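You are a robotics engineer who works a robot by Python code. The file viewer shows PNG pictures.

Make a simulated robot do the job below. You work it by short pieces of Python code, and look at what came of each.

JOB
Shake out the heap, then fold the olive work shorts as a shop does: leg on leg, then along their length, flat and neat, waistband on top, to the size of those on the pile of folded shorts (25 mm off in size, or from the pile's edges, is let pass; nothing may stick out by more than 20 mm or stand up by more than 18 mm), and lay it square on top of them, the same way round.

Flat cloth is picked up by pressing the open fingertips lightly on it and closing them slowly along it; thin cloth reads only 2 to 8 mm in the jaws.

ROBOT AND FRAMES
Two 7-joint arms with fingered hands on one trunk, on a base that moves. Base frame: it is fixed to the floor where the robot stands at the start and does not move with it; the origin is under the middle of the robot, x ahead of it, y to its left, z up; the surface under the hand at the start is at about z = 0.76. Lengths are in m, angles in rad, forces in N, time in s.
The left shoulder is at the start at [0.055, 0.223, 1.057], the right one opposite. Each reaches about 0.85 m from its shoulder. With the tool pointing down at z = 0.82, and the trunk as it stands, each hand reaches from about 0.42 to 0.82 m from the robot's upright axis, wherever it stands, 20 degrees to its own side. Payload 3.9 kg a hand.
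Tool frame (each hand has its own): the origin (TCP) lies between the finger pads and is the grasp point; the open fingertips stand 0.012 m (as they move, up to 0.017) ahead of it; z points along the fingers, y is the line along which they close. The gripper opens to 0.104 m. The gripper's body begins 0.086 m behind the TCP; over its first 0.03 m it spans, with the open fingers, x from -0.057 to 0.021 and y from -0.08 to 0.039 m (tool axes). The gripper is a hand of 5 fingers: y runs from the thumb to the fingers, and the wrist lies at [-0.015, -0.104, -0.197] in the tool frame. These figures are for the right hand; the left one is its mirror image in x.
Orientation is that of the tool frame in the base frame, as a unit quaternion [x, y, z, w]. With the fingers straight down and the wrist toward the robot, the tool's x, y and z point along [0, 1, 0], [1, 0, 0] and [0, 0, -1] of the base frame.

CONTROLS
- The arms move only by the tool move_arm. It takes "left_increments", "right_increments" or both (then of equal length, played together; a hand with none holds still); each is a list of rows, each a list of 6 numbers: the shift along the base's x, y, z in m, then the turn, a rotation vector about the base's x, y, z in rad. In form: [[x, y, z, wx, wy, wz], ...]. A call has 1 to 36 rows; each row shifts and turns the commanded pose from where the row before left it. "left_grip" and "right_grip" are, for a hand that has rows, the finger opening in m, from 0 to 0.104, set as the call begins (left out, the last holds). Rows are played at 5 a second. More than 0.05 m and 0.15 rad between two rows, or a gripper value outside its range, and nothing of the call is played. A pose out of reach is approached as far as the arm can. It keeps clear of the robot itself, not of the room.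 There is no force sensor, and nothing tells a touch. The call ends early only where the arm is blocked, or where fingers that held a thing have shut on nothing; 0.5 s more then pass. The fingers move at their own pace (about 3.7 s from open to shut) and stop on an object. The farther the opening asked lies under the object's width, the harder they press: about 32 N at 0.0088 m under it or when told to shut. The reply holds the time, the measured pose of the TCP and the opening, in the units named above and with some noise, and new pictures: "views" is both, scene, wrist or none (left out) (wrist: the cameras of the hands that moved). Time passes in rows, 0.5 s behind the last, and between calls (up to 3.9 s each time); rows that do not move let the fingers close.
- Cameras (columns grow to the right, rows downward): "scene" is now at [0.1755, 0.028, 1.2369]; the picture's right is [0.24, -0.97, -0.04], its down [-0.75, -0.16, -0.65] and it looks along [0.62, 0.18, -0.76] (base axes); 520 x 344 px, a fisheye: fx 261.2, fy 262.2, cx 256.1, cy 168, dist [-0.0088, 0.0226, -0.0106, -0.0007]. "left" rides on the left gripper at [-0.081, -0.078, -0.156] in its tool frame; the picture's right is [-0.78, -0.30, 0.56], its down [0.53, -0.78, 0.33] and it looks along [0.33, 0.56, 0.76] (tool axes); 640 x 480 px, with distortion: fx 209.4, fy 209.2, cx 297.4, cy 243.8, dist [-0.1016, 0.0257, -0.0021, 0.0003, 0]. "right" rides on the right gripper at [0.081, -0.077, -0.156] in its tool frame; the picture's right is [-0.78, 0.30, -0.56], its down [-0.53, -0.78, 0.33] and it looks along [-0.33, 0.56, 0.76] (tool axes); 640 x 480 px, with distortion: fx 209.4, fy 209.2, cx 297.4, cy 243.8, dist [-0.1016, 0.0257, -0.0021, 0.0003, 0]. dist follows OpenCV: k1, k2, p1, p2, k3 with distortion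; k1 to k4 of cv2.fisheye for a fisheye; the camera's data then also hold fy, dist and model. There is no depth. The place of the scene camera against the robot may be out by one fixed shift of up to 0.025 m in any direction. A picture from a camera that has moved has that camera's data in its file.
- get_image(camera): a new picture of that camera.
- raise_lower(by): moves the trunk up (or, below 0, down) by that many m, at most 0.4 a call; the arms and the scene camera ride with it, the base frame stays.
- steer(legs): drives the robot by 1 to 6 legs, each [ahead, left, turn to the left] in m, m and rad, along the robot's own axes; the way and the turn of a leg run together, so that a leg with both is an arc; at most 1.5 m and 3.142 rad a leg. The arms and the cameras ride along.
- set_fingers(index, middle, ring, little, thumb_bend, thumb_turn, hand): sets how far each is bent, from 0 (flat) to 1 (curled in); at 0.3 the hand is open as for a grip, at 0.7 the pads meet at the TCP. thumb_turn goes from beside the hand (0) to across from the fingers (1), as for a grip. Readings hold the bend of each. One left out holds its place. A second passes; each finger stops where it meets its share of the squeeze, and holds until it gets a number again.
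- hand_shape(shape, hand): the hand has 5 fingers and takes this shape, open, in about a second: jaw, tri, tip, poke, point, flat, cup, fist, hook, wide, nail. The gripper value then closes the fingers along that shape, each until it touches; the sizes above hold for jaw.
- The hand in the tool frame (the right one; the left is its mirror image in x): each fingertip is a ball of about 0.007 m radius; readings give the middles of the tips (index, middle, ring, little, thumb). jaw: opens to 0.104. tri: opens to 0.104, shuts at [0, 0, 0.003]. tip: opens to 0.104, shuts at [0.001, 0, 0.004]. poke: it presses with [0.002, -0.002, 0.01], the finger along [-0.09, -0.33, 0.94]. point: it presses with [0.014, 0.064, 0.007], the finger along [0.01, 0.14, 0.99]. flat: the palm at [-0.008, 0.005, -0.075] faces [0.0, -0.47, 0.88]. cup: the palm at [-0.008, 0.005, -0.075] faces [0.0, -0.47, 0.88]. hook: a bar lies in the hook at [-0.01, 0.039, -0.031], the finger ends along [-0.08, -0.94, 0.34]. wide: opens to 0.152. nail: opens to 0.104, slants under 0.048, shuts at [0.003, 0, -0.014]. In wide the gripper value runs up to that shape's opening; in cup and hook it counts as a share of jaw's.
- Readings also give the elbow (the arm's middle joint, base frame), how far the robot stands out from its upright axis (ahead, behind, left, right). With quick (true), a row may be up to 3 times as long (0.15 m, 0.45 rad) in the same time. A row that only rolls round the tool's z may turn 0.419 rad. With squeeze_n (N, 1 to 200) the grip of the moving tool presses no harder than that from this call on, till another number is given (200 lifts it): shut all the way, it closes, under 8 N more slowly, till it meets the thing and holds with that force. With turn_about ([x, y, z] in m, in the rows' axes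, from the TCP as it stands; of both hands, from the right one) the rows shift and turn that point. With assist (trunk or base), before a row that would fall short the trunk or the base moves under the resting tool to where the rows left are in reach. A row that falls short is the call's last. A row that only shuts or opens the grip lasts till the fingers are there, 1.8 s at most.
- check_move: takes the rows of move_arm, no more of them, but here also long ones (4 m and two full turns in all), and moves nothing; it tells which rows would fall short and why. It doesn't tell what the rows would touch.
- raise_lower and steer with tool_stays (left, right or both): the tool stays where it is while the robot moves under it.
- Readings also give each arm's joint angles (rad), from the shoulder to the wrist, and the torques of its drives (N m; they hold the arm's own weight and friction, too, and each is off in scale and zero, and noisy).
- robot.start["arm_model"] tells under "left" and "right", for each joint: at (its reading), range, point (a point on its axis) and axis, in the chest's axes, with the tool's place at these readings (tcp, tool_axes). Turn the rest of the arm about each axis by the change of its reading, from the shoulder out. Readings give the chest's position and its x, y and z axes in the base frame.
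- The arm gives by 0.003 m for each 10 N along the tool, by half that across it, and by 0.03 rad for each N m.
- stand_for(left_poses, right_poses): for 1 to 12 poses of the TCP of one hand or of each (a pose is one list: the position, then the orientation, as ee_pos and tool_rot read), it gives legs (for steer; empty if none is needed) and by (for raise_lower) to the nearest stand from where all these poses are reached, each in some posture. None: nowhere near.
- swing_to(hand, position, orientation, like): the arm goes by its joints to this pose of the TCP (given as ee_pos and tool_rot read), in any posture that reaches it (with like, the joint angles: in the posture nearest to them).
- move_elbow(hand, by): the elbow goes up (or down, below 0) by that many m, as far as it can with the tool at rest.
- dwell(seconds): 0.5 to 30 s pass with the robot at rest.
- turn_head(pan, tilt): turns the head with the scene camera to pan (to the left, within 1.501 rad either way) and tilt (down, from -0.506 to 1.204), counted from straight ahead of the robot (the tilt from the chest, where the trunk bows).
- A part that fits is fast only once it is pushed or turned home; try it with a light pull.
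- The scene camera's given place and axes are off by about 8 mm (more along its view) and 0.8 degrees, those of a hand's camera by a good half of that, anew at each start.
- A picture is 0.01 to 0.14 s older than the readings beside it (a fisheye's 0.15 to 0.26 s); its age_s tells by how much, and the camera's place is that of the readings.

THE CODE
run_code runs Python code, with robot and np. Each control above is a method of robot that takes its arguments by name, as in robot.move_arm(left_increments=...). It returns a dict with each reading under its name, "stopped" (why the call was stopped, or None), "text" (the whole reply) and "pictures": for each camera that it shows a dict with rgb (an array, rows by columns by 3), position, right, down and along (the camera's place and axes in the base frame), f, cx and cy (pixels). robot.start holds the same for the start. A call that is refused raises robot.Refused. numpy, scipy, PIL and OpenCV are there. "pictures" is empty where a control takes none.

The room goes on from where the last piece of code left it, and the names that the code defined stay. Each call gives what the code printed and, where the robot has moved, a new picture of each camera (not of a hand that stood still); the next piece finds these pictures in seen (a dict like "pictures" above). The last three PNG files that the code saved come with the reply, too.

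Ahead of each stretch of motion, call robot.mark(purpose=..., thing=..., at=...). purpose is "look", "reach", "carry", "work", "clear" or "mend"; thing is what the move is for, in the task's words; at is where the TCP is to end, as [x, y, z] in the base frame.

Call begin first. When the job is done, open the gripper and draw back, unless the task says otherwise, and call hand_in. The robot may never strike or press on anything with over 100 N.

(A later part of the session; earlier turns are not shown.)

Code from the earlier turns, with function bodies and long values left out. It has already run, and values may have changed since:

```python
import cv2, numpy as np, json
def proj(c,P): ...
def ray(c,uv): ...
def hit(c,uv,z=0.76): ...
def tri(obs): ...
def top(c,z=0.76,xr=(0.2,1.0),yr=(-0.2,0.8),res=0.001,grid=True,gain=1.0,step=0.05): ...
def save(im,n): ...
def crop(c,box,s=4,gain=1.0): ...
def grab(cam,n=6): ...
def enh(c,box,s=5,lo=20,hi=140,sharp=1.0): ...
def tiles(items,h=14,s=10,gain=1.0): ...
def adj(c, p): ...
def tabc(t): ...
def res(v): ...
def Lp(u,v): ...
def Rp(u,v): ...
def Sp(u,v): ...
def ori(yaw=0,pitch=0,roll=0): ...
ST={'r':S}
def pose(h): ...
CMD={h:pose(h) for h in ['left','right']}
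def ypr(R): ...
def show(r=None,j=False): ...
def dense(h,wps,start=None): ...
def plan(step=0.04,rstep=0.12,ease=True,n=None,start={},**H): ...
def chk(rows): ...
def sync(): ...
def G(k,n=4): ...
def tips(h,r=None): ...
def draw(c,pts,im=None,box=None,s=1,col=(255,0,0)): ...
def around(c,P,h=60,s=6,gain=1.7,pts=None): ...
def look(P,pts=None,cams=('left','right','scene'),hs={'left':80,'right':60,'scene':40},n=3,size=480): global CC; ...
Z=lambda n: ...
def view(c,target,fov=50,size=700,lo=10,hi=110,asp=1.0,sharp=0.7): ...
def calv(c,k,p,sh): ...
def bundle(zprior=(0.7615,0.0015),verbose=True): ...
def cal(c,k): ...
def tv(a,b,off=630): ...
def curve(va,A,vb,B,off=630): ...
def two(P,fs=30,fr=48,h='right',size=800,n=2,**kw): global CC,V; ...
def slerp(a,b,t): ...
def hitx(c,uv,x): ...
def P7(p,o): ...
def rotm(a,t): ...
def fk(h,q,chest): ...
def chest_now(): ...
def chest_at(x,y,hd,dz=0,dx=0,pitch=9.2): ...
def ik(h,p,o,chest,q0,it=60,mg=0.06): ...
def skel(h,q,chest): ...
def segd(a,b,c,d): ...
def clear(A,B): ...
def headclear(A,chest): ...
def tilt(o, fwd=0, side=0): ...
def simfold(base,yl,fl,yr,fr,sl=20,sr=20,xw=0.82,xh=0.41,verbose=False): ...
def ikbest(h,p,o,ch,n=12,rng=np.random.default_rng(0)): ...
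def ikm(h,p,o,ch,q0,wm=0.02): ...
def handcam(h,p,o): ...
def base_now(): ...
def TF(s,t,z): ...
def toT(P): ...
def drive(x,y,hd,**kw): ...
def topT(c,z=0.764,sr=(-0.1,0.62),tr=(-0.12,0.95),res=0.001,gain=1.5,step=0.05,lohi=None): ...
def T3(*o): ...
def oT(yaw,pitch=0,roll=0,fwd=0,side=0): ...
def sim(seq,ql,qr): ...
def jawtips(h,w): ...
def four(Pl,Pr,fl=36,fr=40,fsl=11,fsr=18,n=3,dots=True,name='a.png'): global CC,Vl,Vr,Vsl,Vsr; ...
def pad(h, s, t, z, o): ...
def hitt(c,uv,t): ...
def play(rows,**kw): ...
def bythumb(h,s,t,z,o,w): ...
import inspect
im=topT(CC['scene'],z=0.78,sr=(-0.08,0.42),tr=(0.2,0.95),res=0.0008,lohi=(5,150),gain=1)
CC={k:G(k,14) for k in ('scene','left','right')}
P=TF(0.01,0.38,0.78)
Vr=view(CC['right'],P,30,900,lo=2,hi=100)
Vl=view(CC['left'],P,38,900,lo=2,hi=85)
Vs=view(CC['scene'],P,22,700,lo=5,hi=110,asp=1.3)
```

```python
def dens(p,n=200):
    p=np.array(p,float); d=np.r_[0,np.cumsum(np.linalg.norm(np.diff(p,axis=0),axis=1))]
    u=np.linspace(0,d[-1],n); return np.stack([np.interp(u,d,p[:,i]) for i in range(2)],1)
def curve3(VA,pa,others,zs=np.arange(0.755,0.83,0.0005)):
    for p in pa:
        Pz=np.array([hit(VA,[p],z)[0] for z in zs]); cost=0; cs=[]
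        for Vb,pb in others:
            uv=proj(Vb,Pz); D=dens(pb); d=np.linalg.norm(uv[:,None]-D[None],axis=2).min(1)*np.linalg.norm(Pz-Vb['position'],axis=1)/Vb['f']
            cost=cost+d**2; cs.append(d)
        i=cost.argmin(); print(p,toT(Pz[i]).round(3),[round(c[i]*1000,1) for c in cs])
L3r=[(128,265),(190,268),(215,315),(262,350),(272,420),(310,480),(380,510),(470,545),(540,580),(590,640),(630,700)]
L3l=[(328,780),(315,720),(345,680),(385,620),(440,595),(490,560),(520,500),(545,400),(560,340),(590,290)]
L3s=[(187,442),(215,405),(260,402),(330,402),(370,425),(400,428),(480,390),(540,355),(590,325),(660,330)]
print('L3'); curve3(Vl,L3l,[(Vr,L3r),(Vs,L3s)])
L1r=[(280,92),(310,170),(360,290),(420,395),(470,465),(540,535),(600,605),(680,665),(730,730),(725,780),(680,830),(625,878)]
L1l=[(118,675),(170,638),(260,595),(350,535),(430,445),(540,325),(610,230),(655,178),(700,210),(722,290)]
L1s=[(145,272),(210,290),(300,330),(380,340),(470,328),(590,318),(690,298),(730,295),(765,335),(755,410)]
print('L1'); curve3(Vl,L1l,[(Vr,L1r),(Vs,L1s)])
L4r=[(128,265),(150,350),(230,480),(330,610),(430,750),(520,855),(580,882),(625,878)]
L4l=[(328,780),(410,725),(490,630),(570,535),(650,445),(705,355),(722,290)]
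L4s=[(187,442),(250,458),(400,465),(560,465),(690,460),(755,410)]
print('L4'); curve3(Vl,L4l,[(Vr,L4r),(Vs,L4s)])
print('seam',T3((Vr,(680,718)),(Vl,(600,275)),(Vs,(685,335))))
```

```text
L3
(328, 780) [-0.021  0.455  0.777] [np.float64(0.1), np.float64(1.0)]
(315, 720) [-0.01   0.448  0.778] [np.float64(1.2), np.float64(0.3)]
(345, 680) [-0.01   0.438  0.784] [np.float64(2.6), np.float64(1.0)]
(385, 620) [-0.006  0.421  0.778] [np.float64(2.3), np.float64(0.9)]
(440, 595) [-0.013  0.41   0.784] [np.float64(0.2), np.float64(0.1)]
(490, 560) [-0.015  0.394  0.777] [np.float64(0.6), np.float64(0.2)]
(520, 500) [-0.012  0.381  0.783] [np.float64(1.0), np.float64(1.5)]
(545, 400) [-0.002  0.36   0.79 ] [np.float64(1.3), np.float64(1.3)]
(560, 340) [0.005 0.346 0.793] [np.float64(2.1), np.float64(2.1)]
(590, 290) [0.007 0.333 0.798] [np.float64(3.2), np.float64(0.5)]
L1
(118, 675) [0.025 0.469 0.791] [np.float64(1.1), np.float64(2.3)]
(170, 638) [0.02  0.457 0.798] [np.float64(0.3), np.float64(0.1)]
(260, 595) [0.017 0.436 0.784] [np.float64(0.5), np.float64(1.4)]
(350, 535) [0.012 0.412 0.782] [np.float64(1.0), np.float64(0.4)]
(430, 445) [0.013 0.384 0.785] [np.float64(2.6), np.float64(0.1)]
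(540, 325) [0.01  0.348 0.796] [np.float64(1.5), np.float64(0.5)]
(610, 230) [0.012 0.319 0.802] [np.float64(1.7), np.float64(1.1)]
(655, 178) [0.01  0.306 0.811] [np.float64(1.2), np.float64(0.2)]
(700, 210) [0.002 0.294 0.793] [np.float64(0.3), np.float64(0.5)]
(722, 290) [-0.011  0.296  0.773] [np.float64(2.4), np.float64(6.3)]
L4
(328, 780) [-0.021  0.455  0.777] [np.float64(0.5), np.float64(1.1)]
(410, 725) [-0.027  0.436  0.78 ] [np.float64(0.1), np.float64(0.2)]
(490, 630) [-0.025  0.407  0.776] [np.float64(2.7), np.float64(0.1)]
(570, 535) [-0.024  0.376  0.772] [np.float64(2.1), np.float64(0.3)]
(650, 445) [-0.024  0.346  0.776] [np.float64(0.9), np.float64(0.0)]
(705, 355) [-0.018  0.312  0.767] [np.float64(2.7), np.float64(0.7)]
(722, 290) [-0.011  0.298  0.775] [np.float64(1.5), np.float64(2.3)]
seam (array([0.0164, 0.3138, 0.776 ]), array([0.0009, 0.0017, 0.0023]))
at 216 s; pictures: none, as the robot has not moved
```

```python
oL=oT(-45,45,0); print(oL.as_matrix().round(2))
hd=oL.apply([0,0,1]); hd[2]=0; hd/=np.linalg.norm(hd)
gL=TF(0.038,0.456,0.795)
preL=gL-0.04*hd+Z(0.008) if False else gL-0.04*hd+np.array([0,0,0.008])
for nm,p in (('pre',preL),('grasp',gL)):
    print(nm,toT(p).round(3)); print(np.array([toT(p+oL.apply(q)) for q in jawtips('left',0.035)]).round(3))
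rows=plan(left=[(preL-0.01*hd+np.array([0,0,0.04]),oT(-42,35,-2)),(preL,oL)])
print(len(rows['left'])); c=chk(rows)
r2=plan(start={'left':(preL,oL)},left=[(gL,oL),(TF(-0.008,0.442,0.81),oL)])
c=chk({'left':np.vstack([rows['left'],r2['left']])})
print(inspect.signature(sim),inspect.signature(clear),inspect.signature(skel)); show(j=True)
```

```text
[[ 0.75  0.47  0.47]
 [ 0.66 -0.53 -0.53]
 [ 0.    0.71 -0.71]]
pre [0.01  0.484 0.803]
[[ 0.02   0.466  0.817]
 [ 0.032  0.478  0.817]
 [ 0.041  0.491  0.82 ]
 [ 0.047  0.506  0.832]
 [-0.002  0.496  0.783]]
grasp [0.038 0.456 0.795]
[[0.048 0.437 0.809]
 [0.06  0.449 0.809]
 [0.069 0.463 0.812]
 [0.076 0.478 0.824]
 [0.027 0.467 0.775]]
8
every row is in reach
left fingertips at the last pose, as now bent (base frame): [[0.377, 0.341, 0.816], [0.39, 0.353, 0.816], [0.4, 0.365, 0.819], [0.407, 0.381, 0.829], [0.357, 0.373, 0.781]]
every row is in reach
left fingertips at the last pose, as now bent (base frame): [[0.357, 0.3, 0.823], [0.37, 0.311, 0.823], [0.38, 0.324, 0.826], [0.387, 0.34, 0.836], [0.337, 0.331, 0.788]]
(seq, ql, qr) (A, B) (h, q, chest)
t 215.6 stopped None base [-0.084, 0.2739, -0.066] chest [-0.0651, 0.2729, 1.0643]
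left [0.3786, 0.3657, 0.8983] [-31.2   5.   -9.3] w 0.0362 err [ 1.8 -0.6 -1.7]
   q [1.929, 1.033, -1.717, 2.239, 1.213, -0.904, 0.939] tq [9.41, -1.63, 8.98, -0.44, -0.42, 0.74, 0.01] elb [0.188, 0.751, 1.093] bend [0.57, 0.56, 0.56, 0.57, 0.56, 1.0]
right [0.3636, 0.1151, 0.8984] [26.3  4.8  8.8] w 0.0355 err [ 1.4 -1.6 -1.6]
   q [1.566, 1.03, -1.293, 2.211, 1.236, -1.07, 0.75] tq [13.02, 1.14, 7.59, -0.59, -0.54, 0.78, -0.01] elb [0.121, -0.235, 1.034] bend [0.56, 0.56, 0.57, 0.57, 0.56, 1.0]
at 216 s; pictures: scene
```

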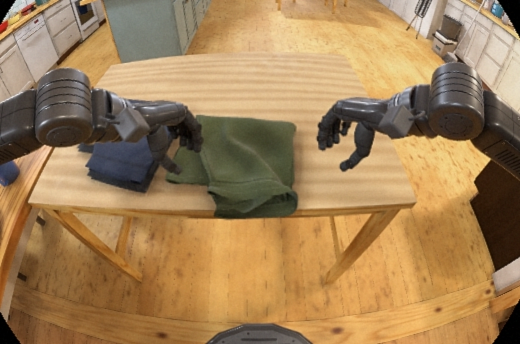

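```python
robot.mark(purpose='mend',thing='slipped waist corner of the olive shorts',at=list(map(float,gL)))
play(rows,left_grip=0.035); show(j=True)
CC={k:G(k,6) for k in ('scene','left','right')}
P=TF(0.025,0.46,0.785)
Vr=view(CC['right'],P,28,800,lo=2,hi=130); Vl=view(CC['left'],P,50,800,lo=2,hi=120); Vs=view(CC['scene'],P,18,800,lo=5,hi=130)
save(draw(Vr,tips('left')),'a.png'); save(draw(Vl,tips('left')),'b.png'); save(draw(Vs,tips('left')),'c.png')
```

```text
t 217.5 stopped None base [-0.084, 0.2739, -0.066] chest [-0.0655, 0.2732, 1.0643]
left [0.3678, 0.3607, 0.8011] [-48.1  44.9  -0.3] w 0.0362 err [ 1.6 -0.5 -1.9]
   q [0.672, 1.182, -1.117, 2.225, -0.85, -0.248, 1.843] tq [6.76, 9.46, 7.8, 2.79, -0.21, -0.43, 0.02] elb [0.086, 0.783, 0.94] bend [0.57, 0.56, 0.56, 0.57, 0.56, 1.0]
right [0.3635, 0.1156, 0.8983] [26.3  4.8  8.8] w 0.0355 err [ 1.3 -1.1 -1.7]
   q [1.564, 1.03, -1.293, 2.21, 1.234, -1.068, 0.75] tq [13.84, 1.62, 7.84, -0.8, -0.46, 0.77, -0.04] elb [0.122, -0.235, 1.034] bend [0.56, 0.56, 0.57, 0.57, 0.56, 1.0]
at 218 s; pictures: scene, left, a.png, b.png, c.png
```

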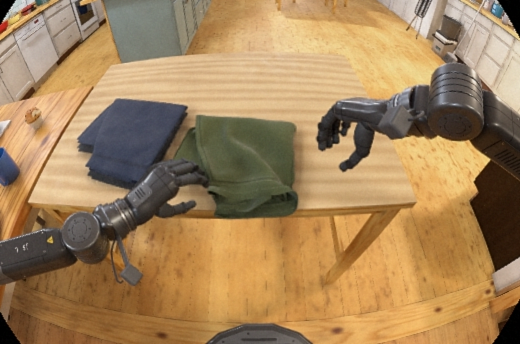

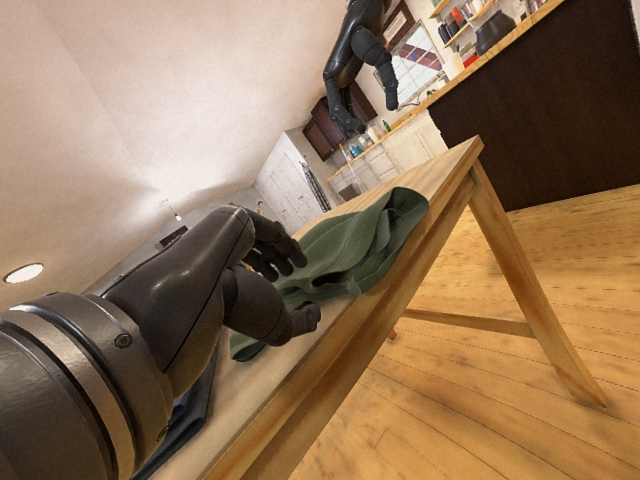

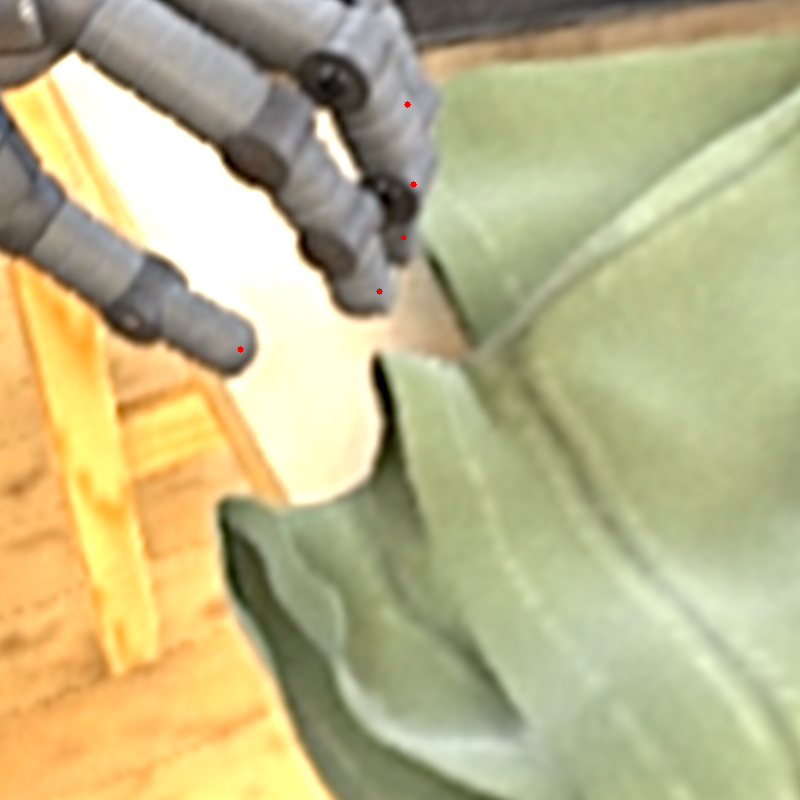

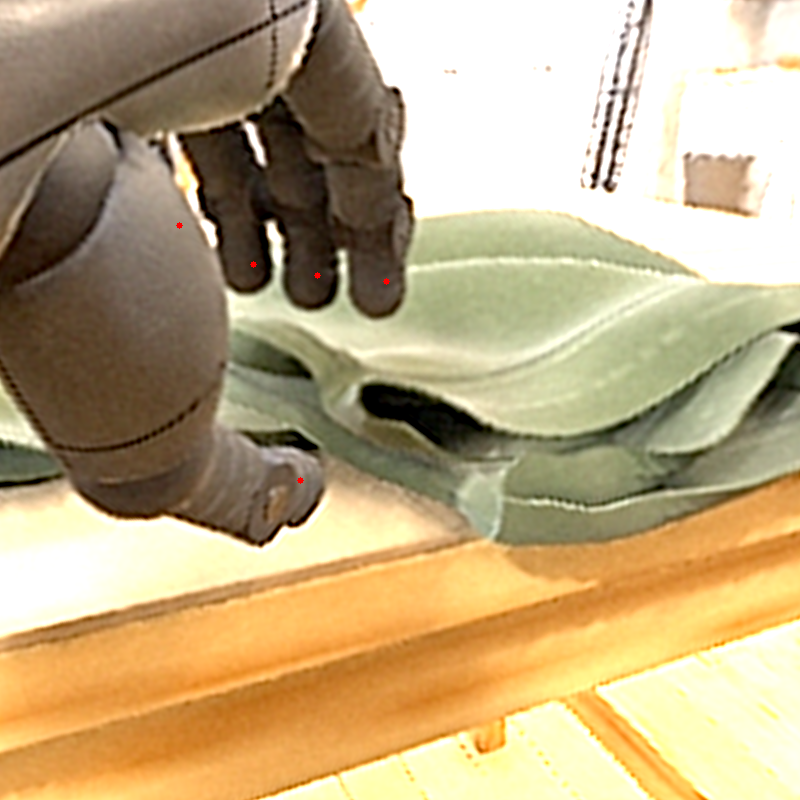

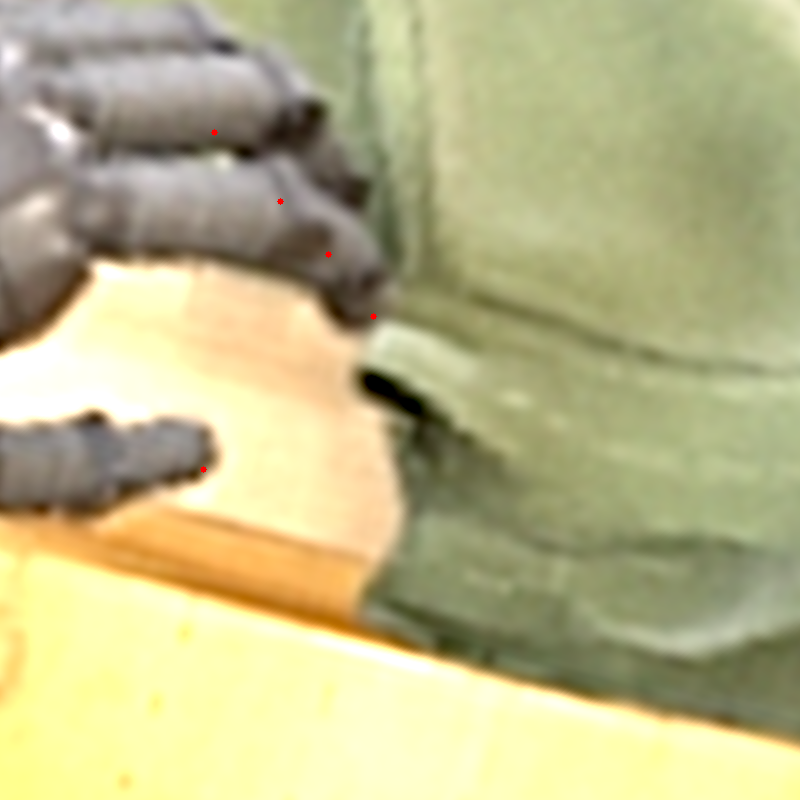

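```python
print('tip',T3((Vl,(360,393)),(Vr,(377,355)),(Vs,(360,378))))
print('inner corner',T3((Vl,(492,540)),(Vr,(222,500)),(Vs,(365,610))))
print('L2 under',hitt(Vl,[(365,425),(400,440),(440,452)],0.46).round(3))
print('L2 under',hitt(Vl,[(365,425),(400,440),(440,452)],0.45).round(3))
print('inner edge',hitt(Vl,[(335,432),(380,455),(420,470),(455,490),(340,455),(420,490)],0.458).round(3))
V2=view(CC['left'],TF(0.05,0.39,0.785),48,700,lo=2,hi=110,asp=1.8); save(V2['rgb'],'a.png')
```

```text
tip (array([0.0249, 0.4702, 0.789 ]), array([0.0008, 0.0011, 0.0015]))
inner corner (array([-0.0186,  0.4581,  0.7699]), array([0.0025, 0.0032, 0.0035]))
L2 under [[0.049 0.46  0.77 ]
 [0.025 0.46  0.774]
 [0.003 0.46  0.78 ]]
L2 under [[0.073 0.45  0.759]
 [0.047 0.45  0.764]
 [0.022 0.45  0.77 ]]
inner edge [[ 0.079  0.458  0.756]
 [ 0.043  0.458  0.762]
 [ 0.017  0.458  0.769]
 [-0.001  0.458  0.771]
 [ 0.075  0.458  0.75 ]
 [ 0.017  0.458  0.763]]
at 218 s; pictures: a.png
```

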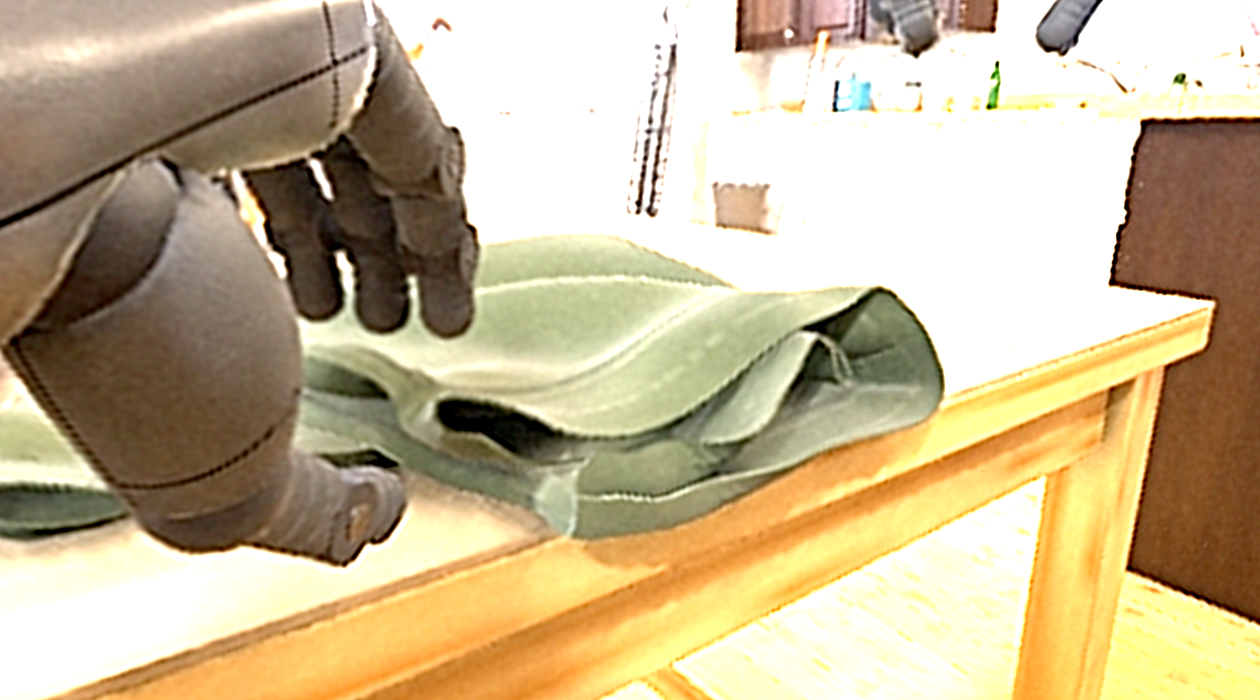

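```python
gL=TF(0.038,0.455,0.796)
rows=plan(step=0.018,left=[(gL+np.array([0,0,-0.001])-0.018*hd,oL),(gL,oL)])
play(rows)
r=robot.move_arm(left_increments=[[0]*6]*4,left_grip=0.0); ST['r']=r; show()
def look3(P,fr=28,fl=50,fs=18,h='left',n=5):
    global CC,Vr,Vl,Vs
    CC={k:G(k,n) for k in ('scene','left','right')}
    Vr=view(CC['right'],P,fr,700,lo=2,hi=130,asp=1.3); Vl=view(CC['left'],P,fl,700,lo=2,hi=120,asp=1.6); Vs=view(CC['scene'],P,fs,700,lo=5,hi=130,asp=1.3)
    save(Vr['rgb'],'a.png'); save(Vl['rgb'],'b.png'); save(Vs['rgb'],'c.png')
look3(TF(0.035,0.42,0.785),34,48,24)
```

```text
t 221.7 stopped None base [-0.084, 0.2739, -0.066] chest [-0.0655, 0.273, 1.0647]
left [0.3949, 0.3297, 0.7945] [-48.1  44.9  -0.3] w 0.0 err [ 2.2 -0.6 -1.5]
right [0.3636, 0.1154, 0.8982] [26.3  4.8  8.8] w 0.0355 err [ 1.4 -1.3 -1.8]
at 222 s; pictures: scene, left, a.png, b.png, c.png
```

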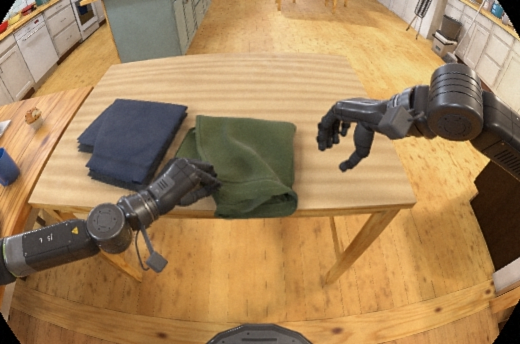

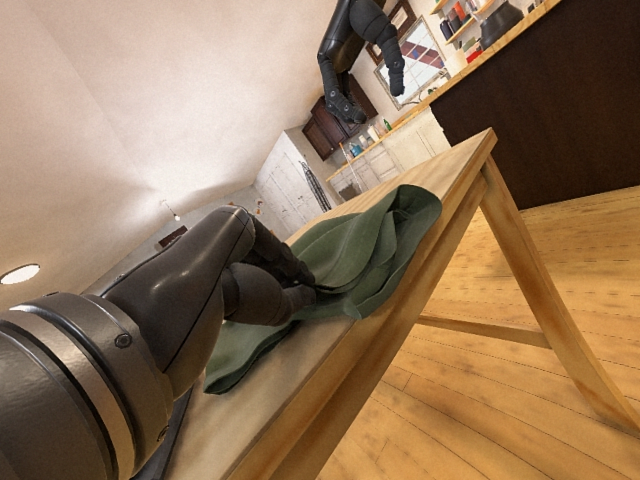

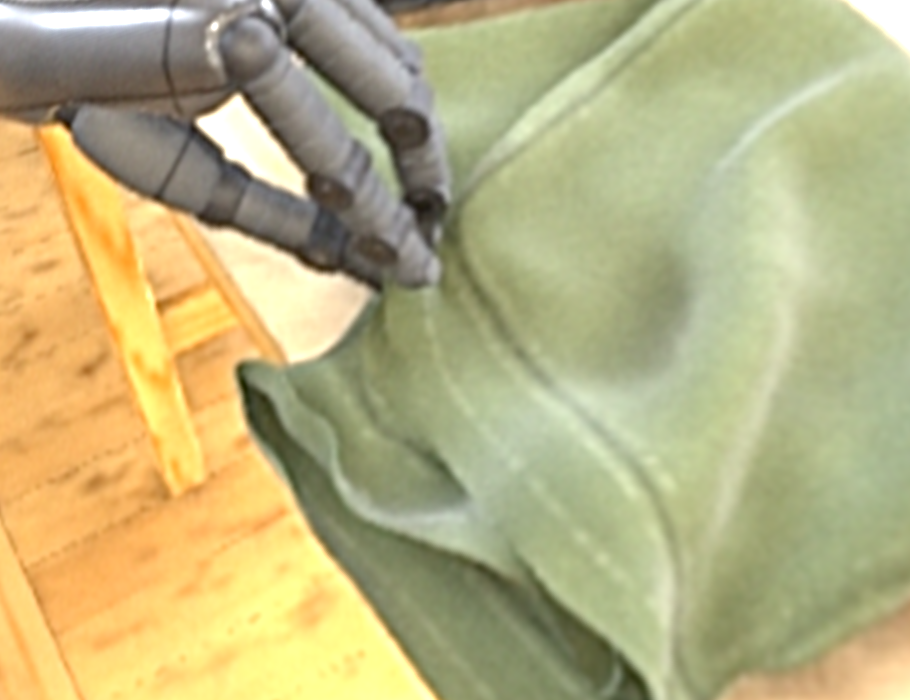

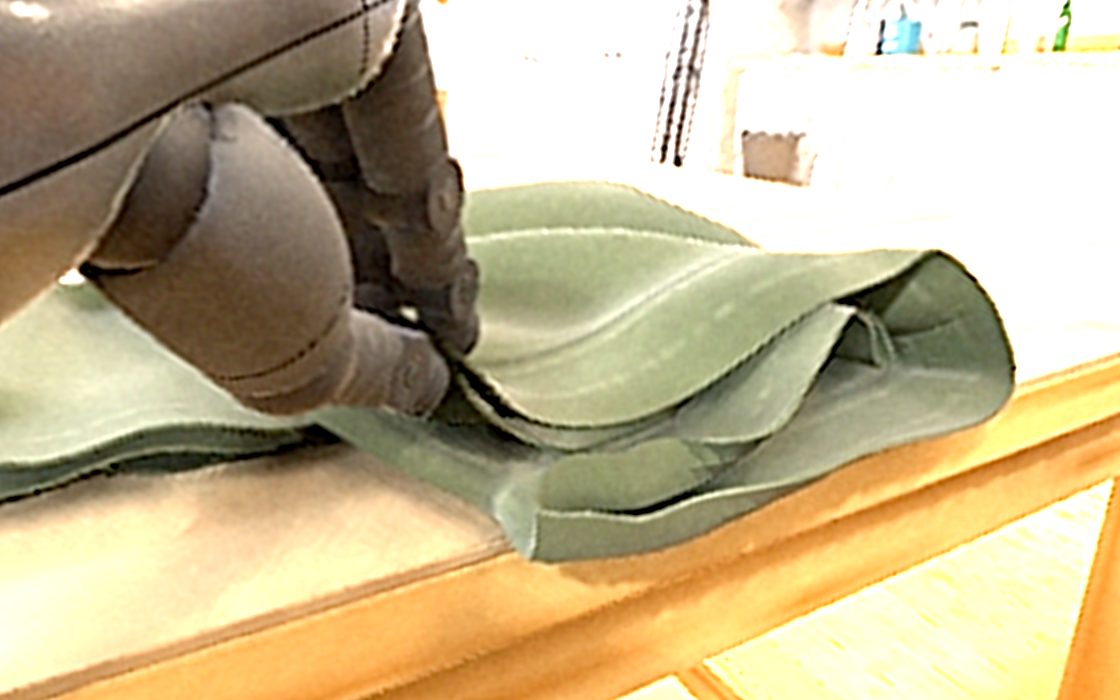

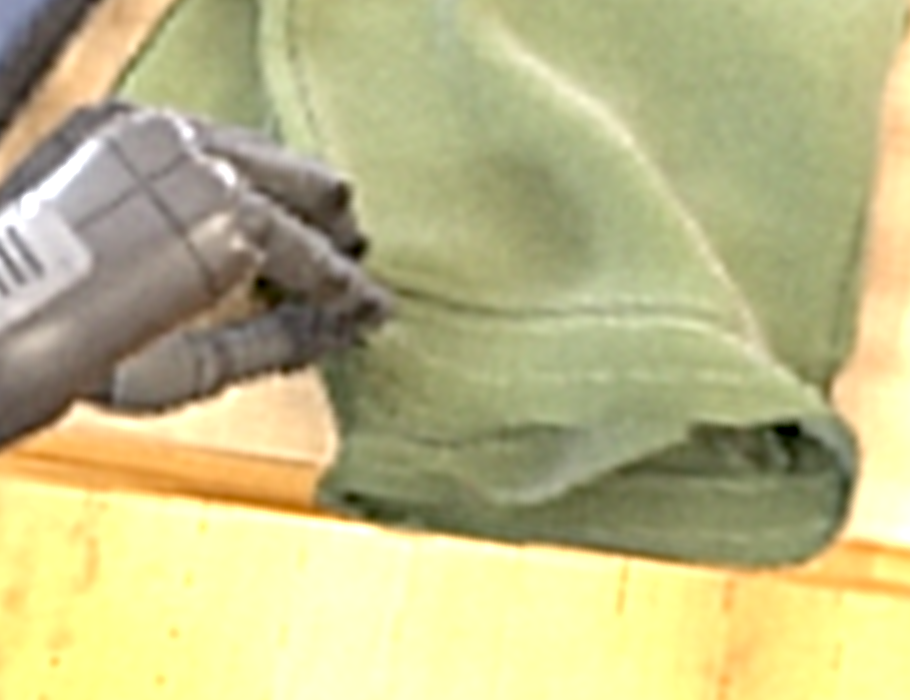

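```python
oL2=oT(-48,55,0)
robot.mark(purpose='mend',thing='waistband of the olive shorts: bring the outer half level with the inner',at=list(map(float,TF(-0.006,0.449,0.815))))
rows=plan(step=0.014,left=[(TF(0.033,0.458,0.822),oT(-46,51,0)),(TF(0.012,0.456,0.83),oL2),(TF(-0.006,0.451,0.818),oL2)])
print(len(rows['left'])); c=chk(rows)
if 'every row' in c['text']: play(rows)
show(); look3(TF(0.03,0.40,0.785),50,58,34)
```

```text
7
every row is in reach
left fingertips at the last pose, as now bent (base frame): [[0.349, 0.32, 0.817], [0.361, 0.334, 0.815], [0.372, 0.346, 0.815], [0.378, 0.362, 0.825], [0.348, 0.329, 0.806]]
t 223.6 stopped None base [-0.084, 0.2739, -0.066] chest [-0.0657, 0.2729, 1.0644]
left [0.3502, 0.3278, 0.8165] [-50.8  55.   -0.4] w 0.0 err [ 1.7 -1.1 -1.5]
right [0.3634, 0.1154, 0.8983] [26.3  4.8  8.8] w 0.0355 err [ 1.2 -1.3 -1.7]
at 224 s; pictures: scene, left, a.png, b.png, c.png
```

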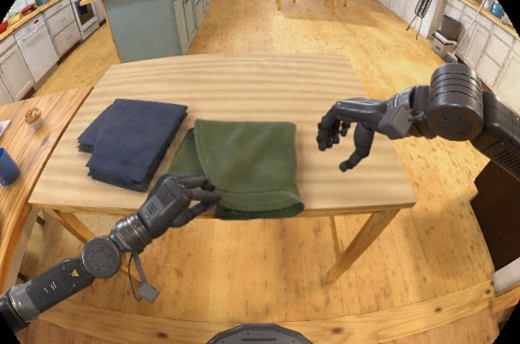

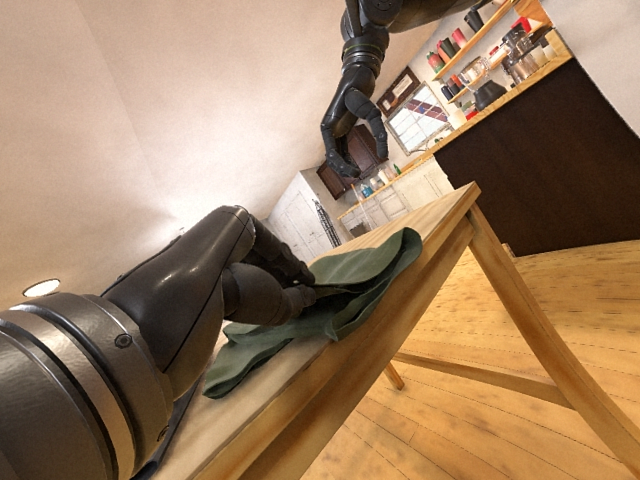

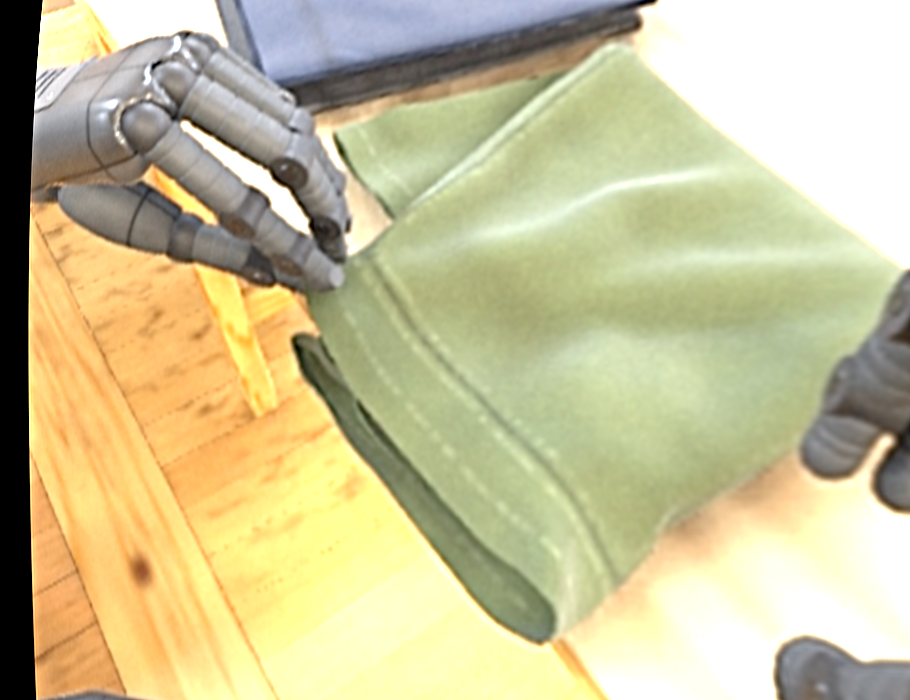

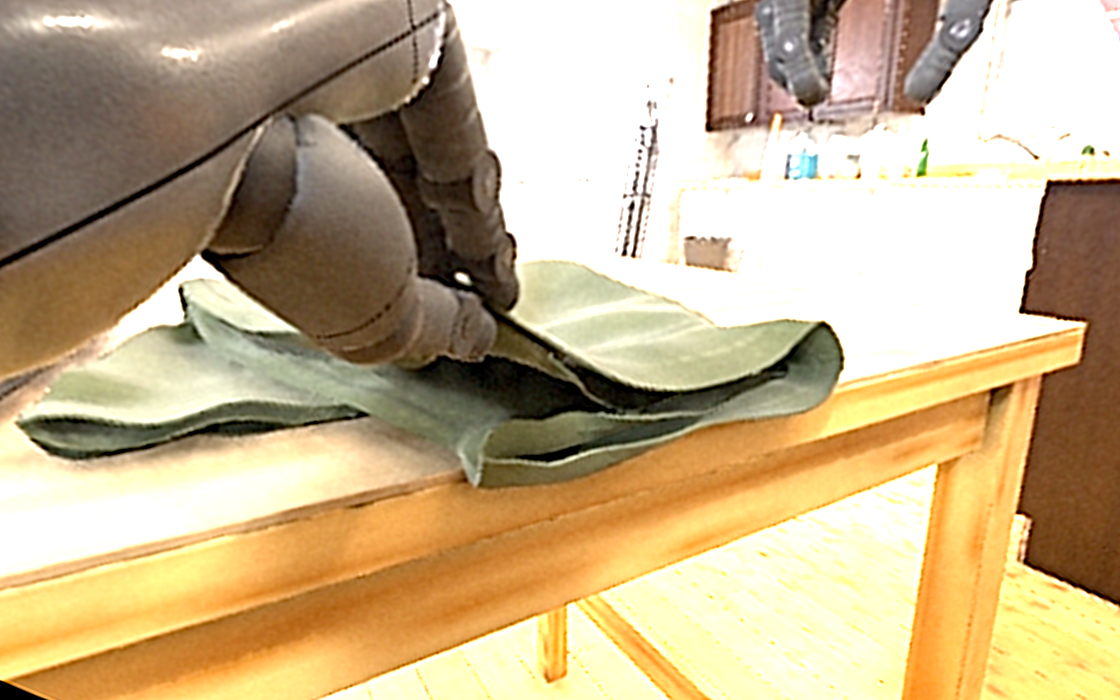

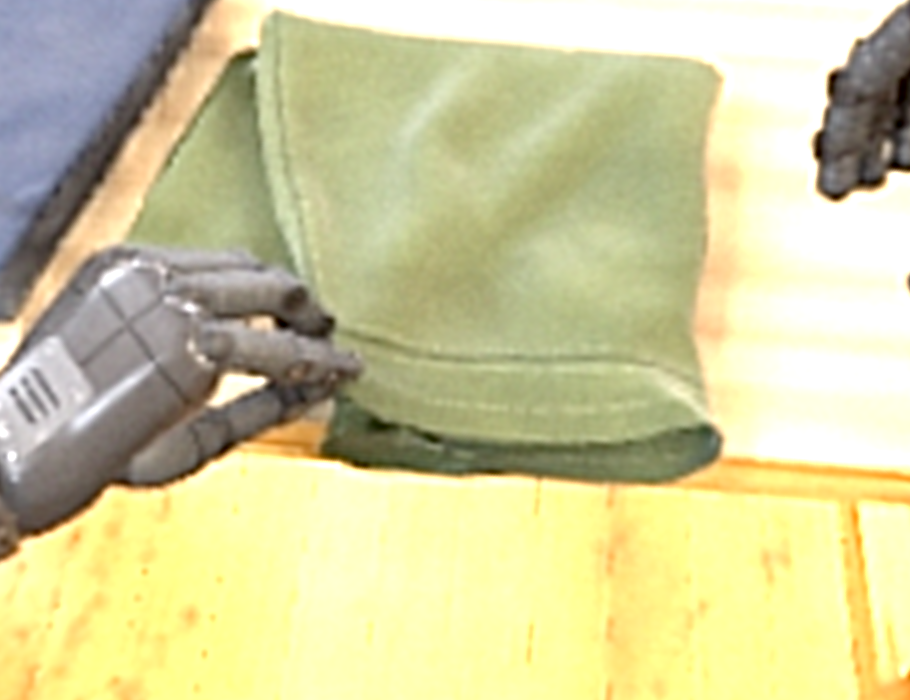

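```python
print('inner corner',T3((Vl,(478,486)),(Vr,(293,340)),(Vs,(322,452))))
print('fold left top',T3((Vl,(182,285)),(Vr,(612,42)),(Vs,(268,14))))
print('loop right',T3((Vl,(828,325)),(Vr,(553,605)),(Vs,(708,425))))
L1l=[(497,312),(560,350),(620,382),(690,390),(760,375),(800,340),(828,325)]
L1r=[(308,298),(325,345),(370,410),(430,490),(490,555),(540,592),(553,610)]
L1s=[(345,392),(400,422),(480,440),(570,445),(640,438),(690,424),(712,427)]
print('L1'); curve3(Vl,L1l,[(Vr,L1r),(Vs,L1s)],zs=np.arange(0.755,0.835,0.0005))
L4l=[(478,486),(560,480),(640,450),(720,422),(800,412),(840,375)]
L4r=[(293,340),(303,375),(360,455),(430,545),(490,615),(540,642),(555,625)]
L4s=[(322,452),(370,467),(460,475),(560,478),(650,483),(710,465),(722,440)]
print('L4'); curve3(Vl,L4l,[(Vr,L4r),(Vs,L4s)])
im=topT(CC['scene'],z=0.78,sr=(-0.08,0.42),tr=(0.2,0.95),res=0.0008,lohi=(5,150),gain=1)
save(im,'a.png')
V2=view(CC['left'],TF(0.22,0.52,0.78),16,600,lo=2,hi=90,asp=1.5); V3=view(CC['right'],TF(0.22,0.52,0.78),16,600,lo=2,hi=120,asp=1.5)
save(np.vstack([V2['rgb'],V3['rgb']]),'b.png')
```

```text
inner corner (array([-0.0209,  0.4581,  0.7655]), array([0.0024, 0.0029, 0.0039]))
fold left top (array([0.2331, 0.5247, 0.7978]), array([0.0027, 0.0035, 0.0035]))
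loop right (array([-0.0053,  0.2869,  0.7902]), array([0.0014, 0.0008, 0.0022]))
L1
(497, 312) [-0.013  0.447  0.811] [np.float64(5.4), np.float64(4.7)]
(560, 350) [-0.017  0.428  0.798] [np.float64(2.1), np.float64(2.5)]
(620, 382) [-0.015  0.404  0.784] [np.float64(1.9), np.float64(1.9)]
(690, 390) [-0.012  0.37   0.775] [np.float64(2.1), np.float64(1.8)]
(760, 375) [-0.009  0.33   0.774] [np.float64(1.7), np.float64(3.0)]
(800, 340) [-0.008  0.306  0.785] [np.float64(1.3), np.float64(2.6)]
(828, 325) [-0.007  0.287  0.789] [np.float64(0.5), np.float64(3.0)]
L4
(478, 486) [-0.02   0.458  0.762] [np.float64(3.1), np.float64(4.5)]
(560, 480) [-0.025  0.433  0.76 ] [np.float64(2.4), np.float64(4.1)]
(640, 450) [-0.025  0.403  0.763] [np.float64(1.9), np.float64(2.7)]
(720, 422) [-0.025  0.367  0.766] [np.float64(1.7), np.float64(2.1)]
(800, 412) [-0.019  0.316  0.759] [np.float64(1.8), np.float64(2.3)]
(840, 375) [-0.013  0.283  0.768] [np.float64(0.5), np.float64(2.1)]
at 224 s; pictures: a.png, b.png
```

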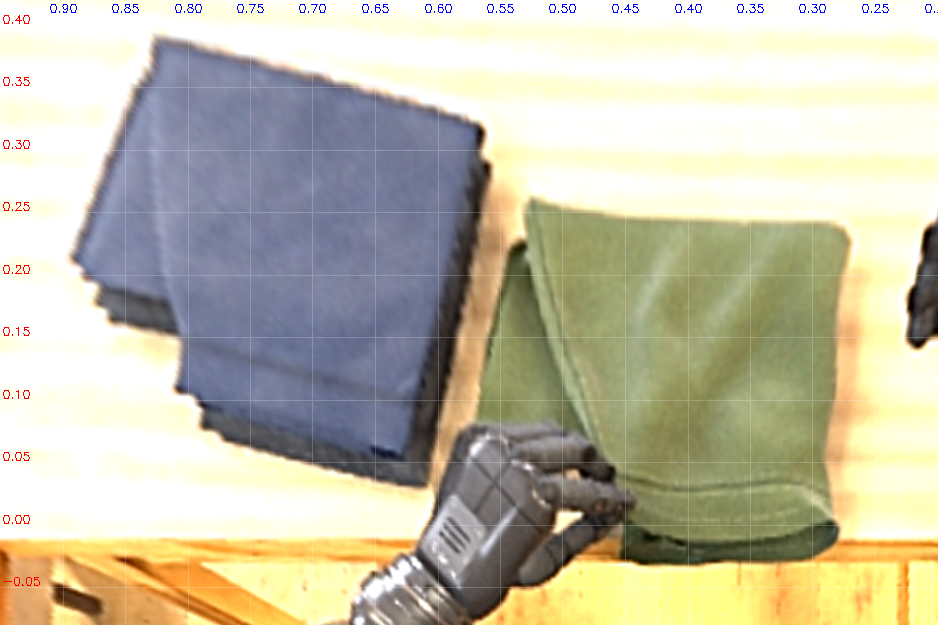

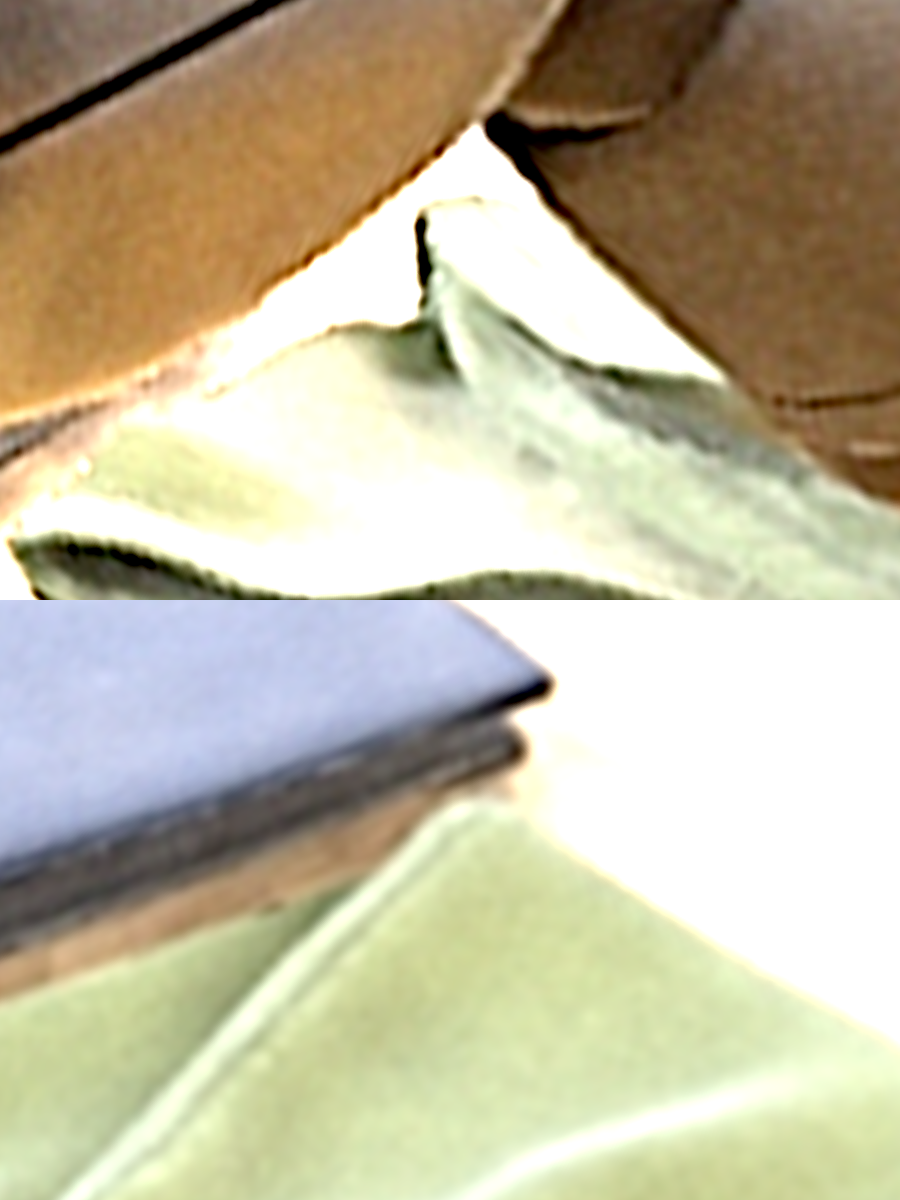

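```python
rows=plan(step=0.008,left=[(TF(-0.011,0.449,0.799),oL2)]); play(rows)
robot.mark(purpose='clear',thing='waist corner of the olive shorts',at=list(map(float,TF(-0.04,0.49,0.815))))
r=robot.move_arm(left_increments=[[0,0,0.002,0,0,0]]*2,left_grip=0.02); ST['r']=r
CMD['left']=(CMD['left'][0]+np.array([0,0,0.004]),CMD['left'][1])
rows=plan(step=0.018,left=[(TF(-0.026,0.468,0.803),oL2),(TF(-0.04,0.495,0.82),oT(-45,48,0))]); play(rows)
show(); look3(TF(0.06,0.42,0.78),52,52,36)
```

```text
t 227.7 stopped None base [-0.084, 0.2738, -0.066] chest [-0.0665, 0.2732, 1.0654]
left [0.3185, 0.3745, 0.8181] [-47.8  47.9  -0.5] w 0.0195 err [ 1.3 -0.3 -1.9]
right [0.3632, 0.1156, 0.8983] [26.3  4.8  8.8] w 0.0355 err [ 1.  -1.1 -1.7]
at 228 s; pictures: scene, left, a.png, b.png, c.png
```

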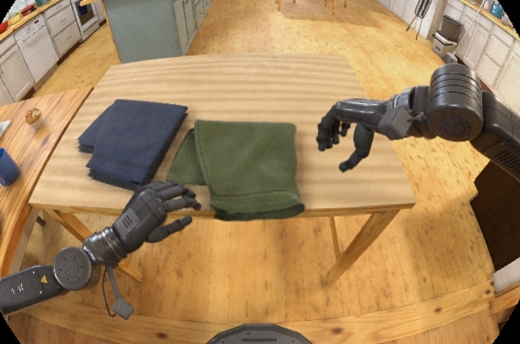

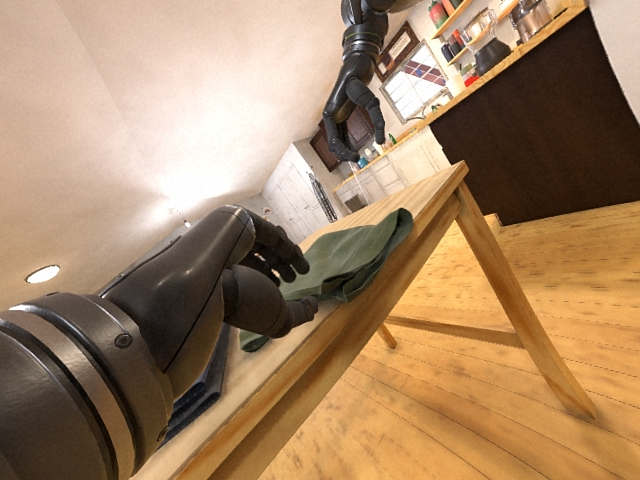

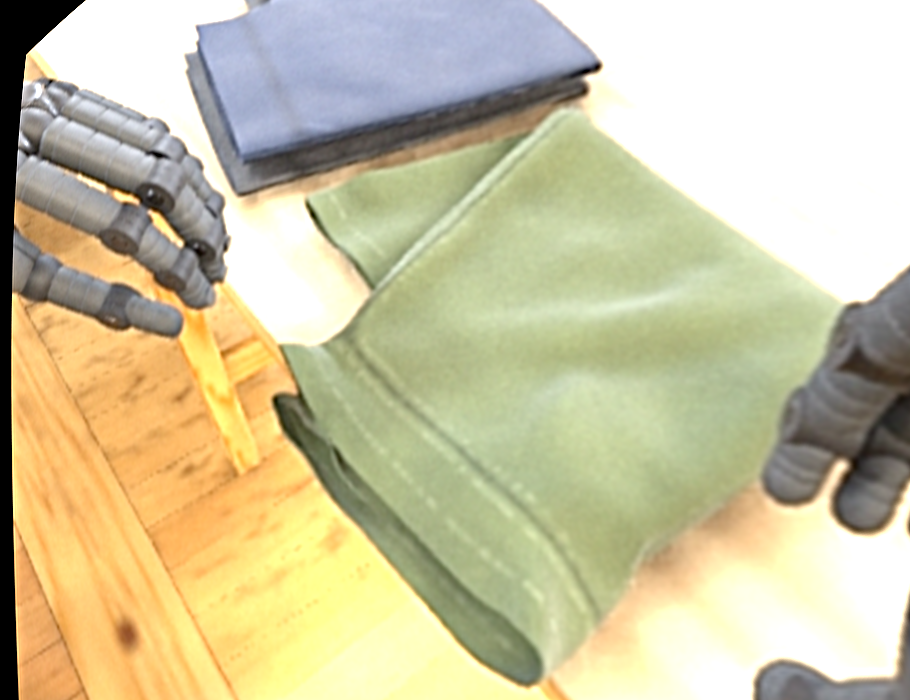

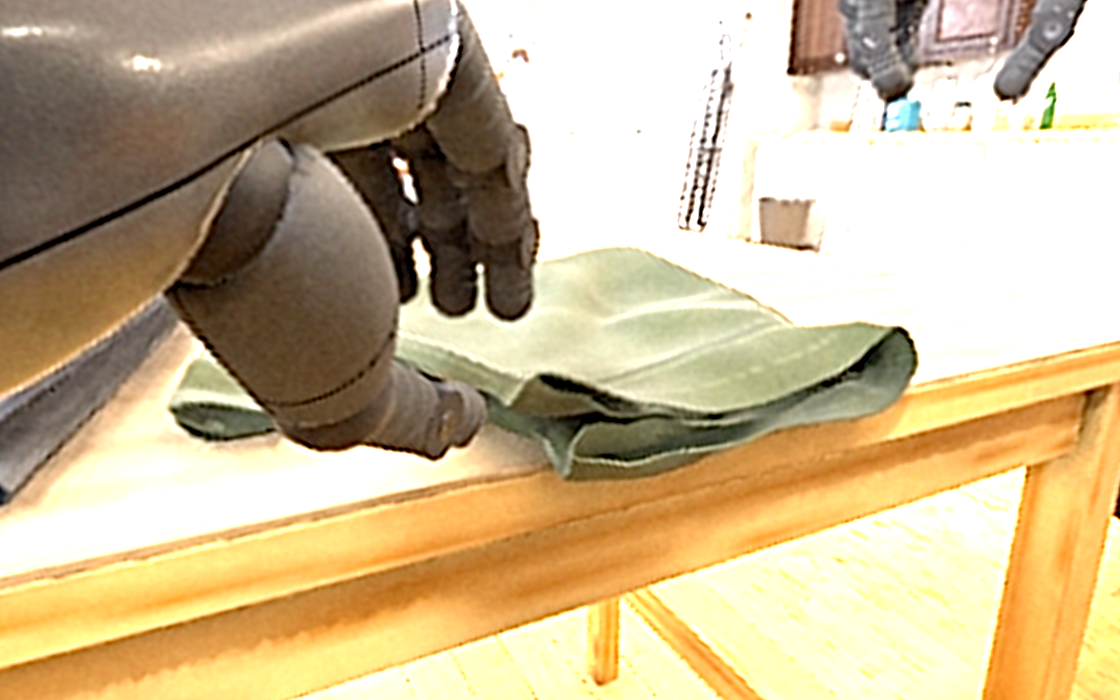

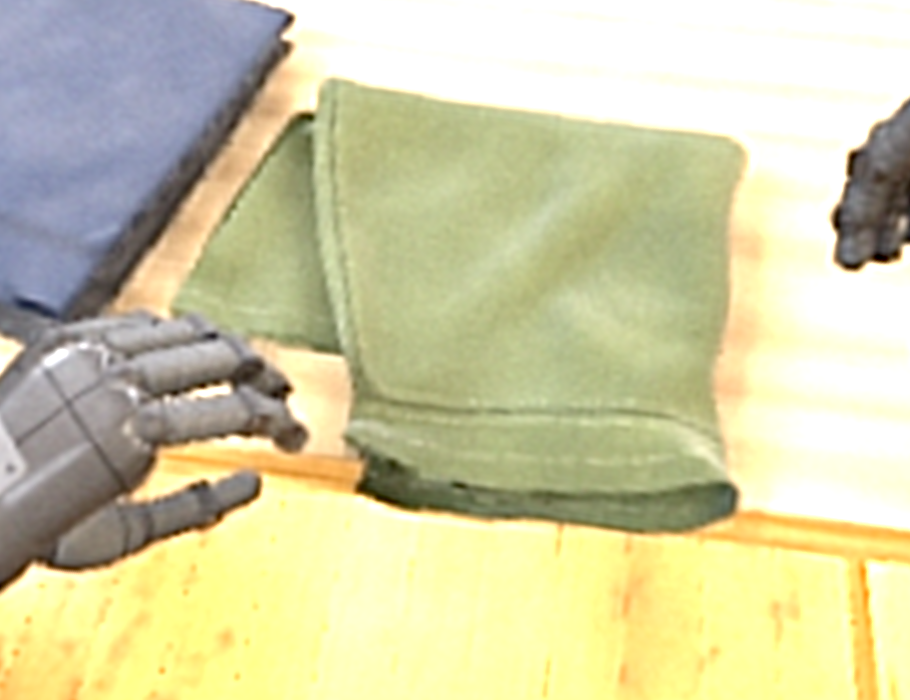

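```python
C5=CC
print('outer corner',T3((Vl,(540,375)),(Vr,(278,346)),(Vs,(346,436))))
print('inner corner',T3((Vl,(567,478)),(Vr,(273,400)),(Vs,(358,490))))
print('loop right',T3((Vl,(903,329)),(Vr,(540,660)),(Vs,(730,484))))
print('hem corner',T3((Vl,(170,408)),(Vr,(306,202)),(Vs,(172,312))))
print('fold left',T3((Vr,(565,108)),(Vs,(326,80))))
V3=view(CC['right'],TF(0.2,0.55,0.78),62,900,lo=2,hi=150,asp=1.4); V4=view(CC['scene'],TF(0.2,0.58,0.78),52,900,lo=2,hi=150,asp=1.5)
save(V3['rgb'],'a.png'); save(V4['rgb'],'b.png')
im=topT(CC['scene'],z=0.788,sr=(-0.08,0.42),tr=(0.2,0.95),res=0.0006,lohi=(5,150),gain=1); save(im,'c.png')
```

```text
outer corner (array([-0.0105,  0.4622,  0.796 ]), array([0.001 , 0.0021, 0.0025]))
inner corner (array([-0.0214,  0.4581,  0.7646]), array([0.002 , 0.0027, 0.0037]))
loop right (array([-0.0065,  0.2838,  0.7889]), array([0.0008, 0.0025, 0.0018]))
hem corner (array([0.064 , 0.5716, 0.7773]), array([0.0009, 0.0016, 0.0018]))
fold left (array([0.2273, 0.5206, 0.8041]), array([0.0008, 0.0008]))
at 228 s; pictures: a.png, b.png, c.png
```

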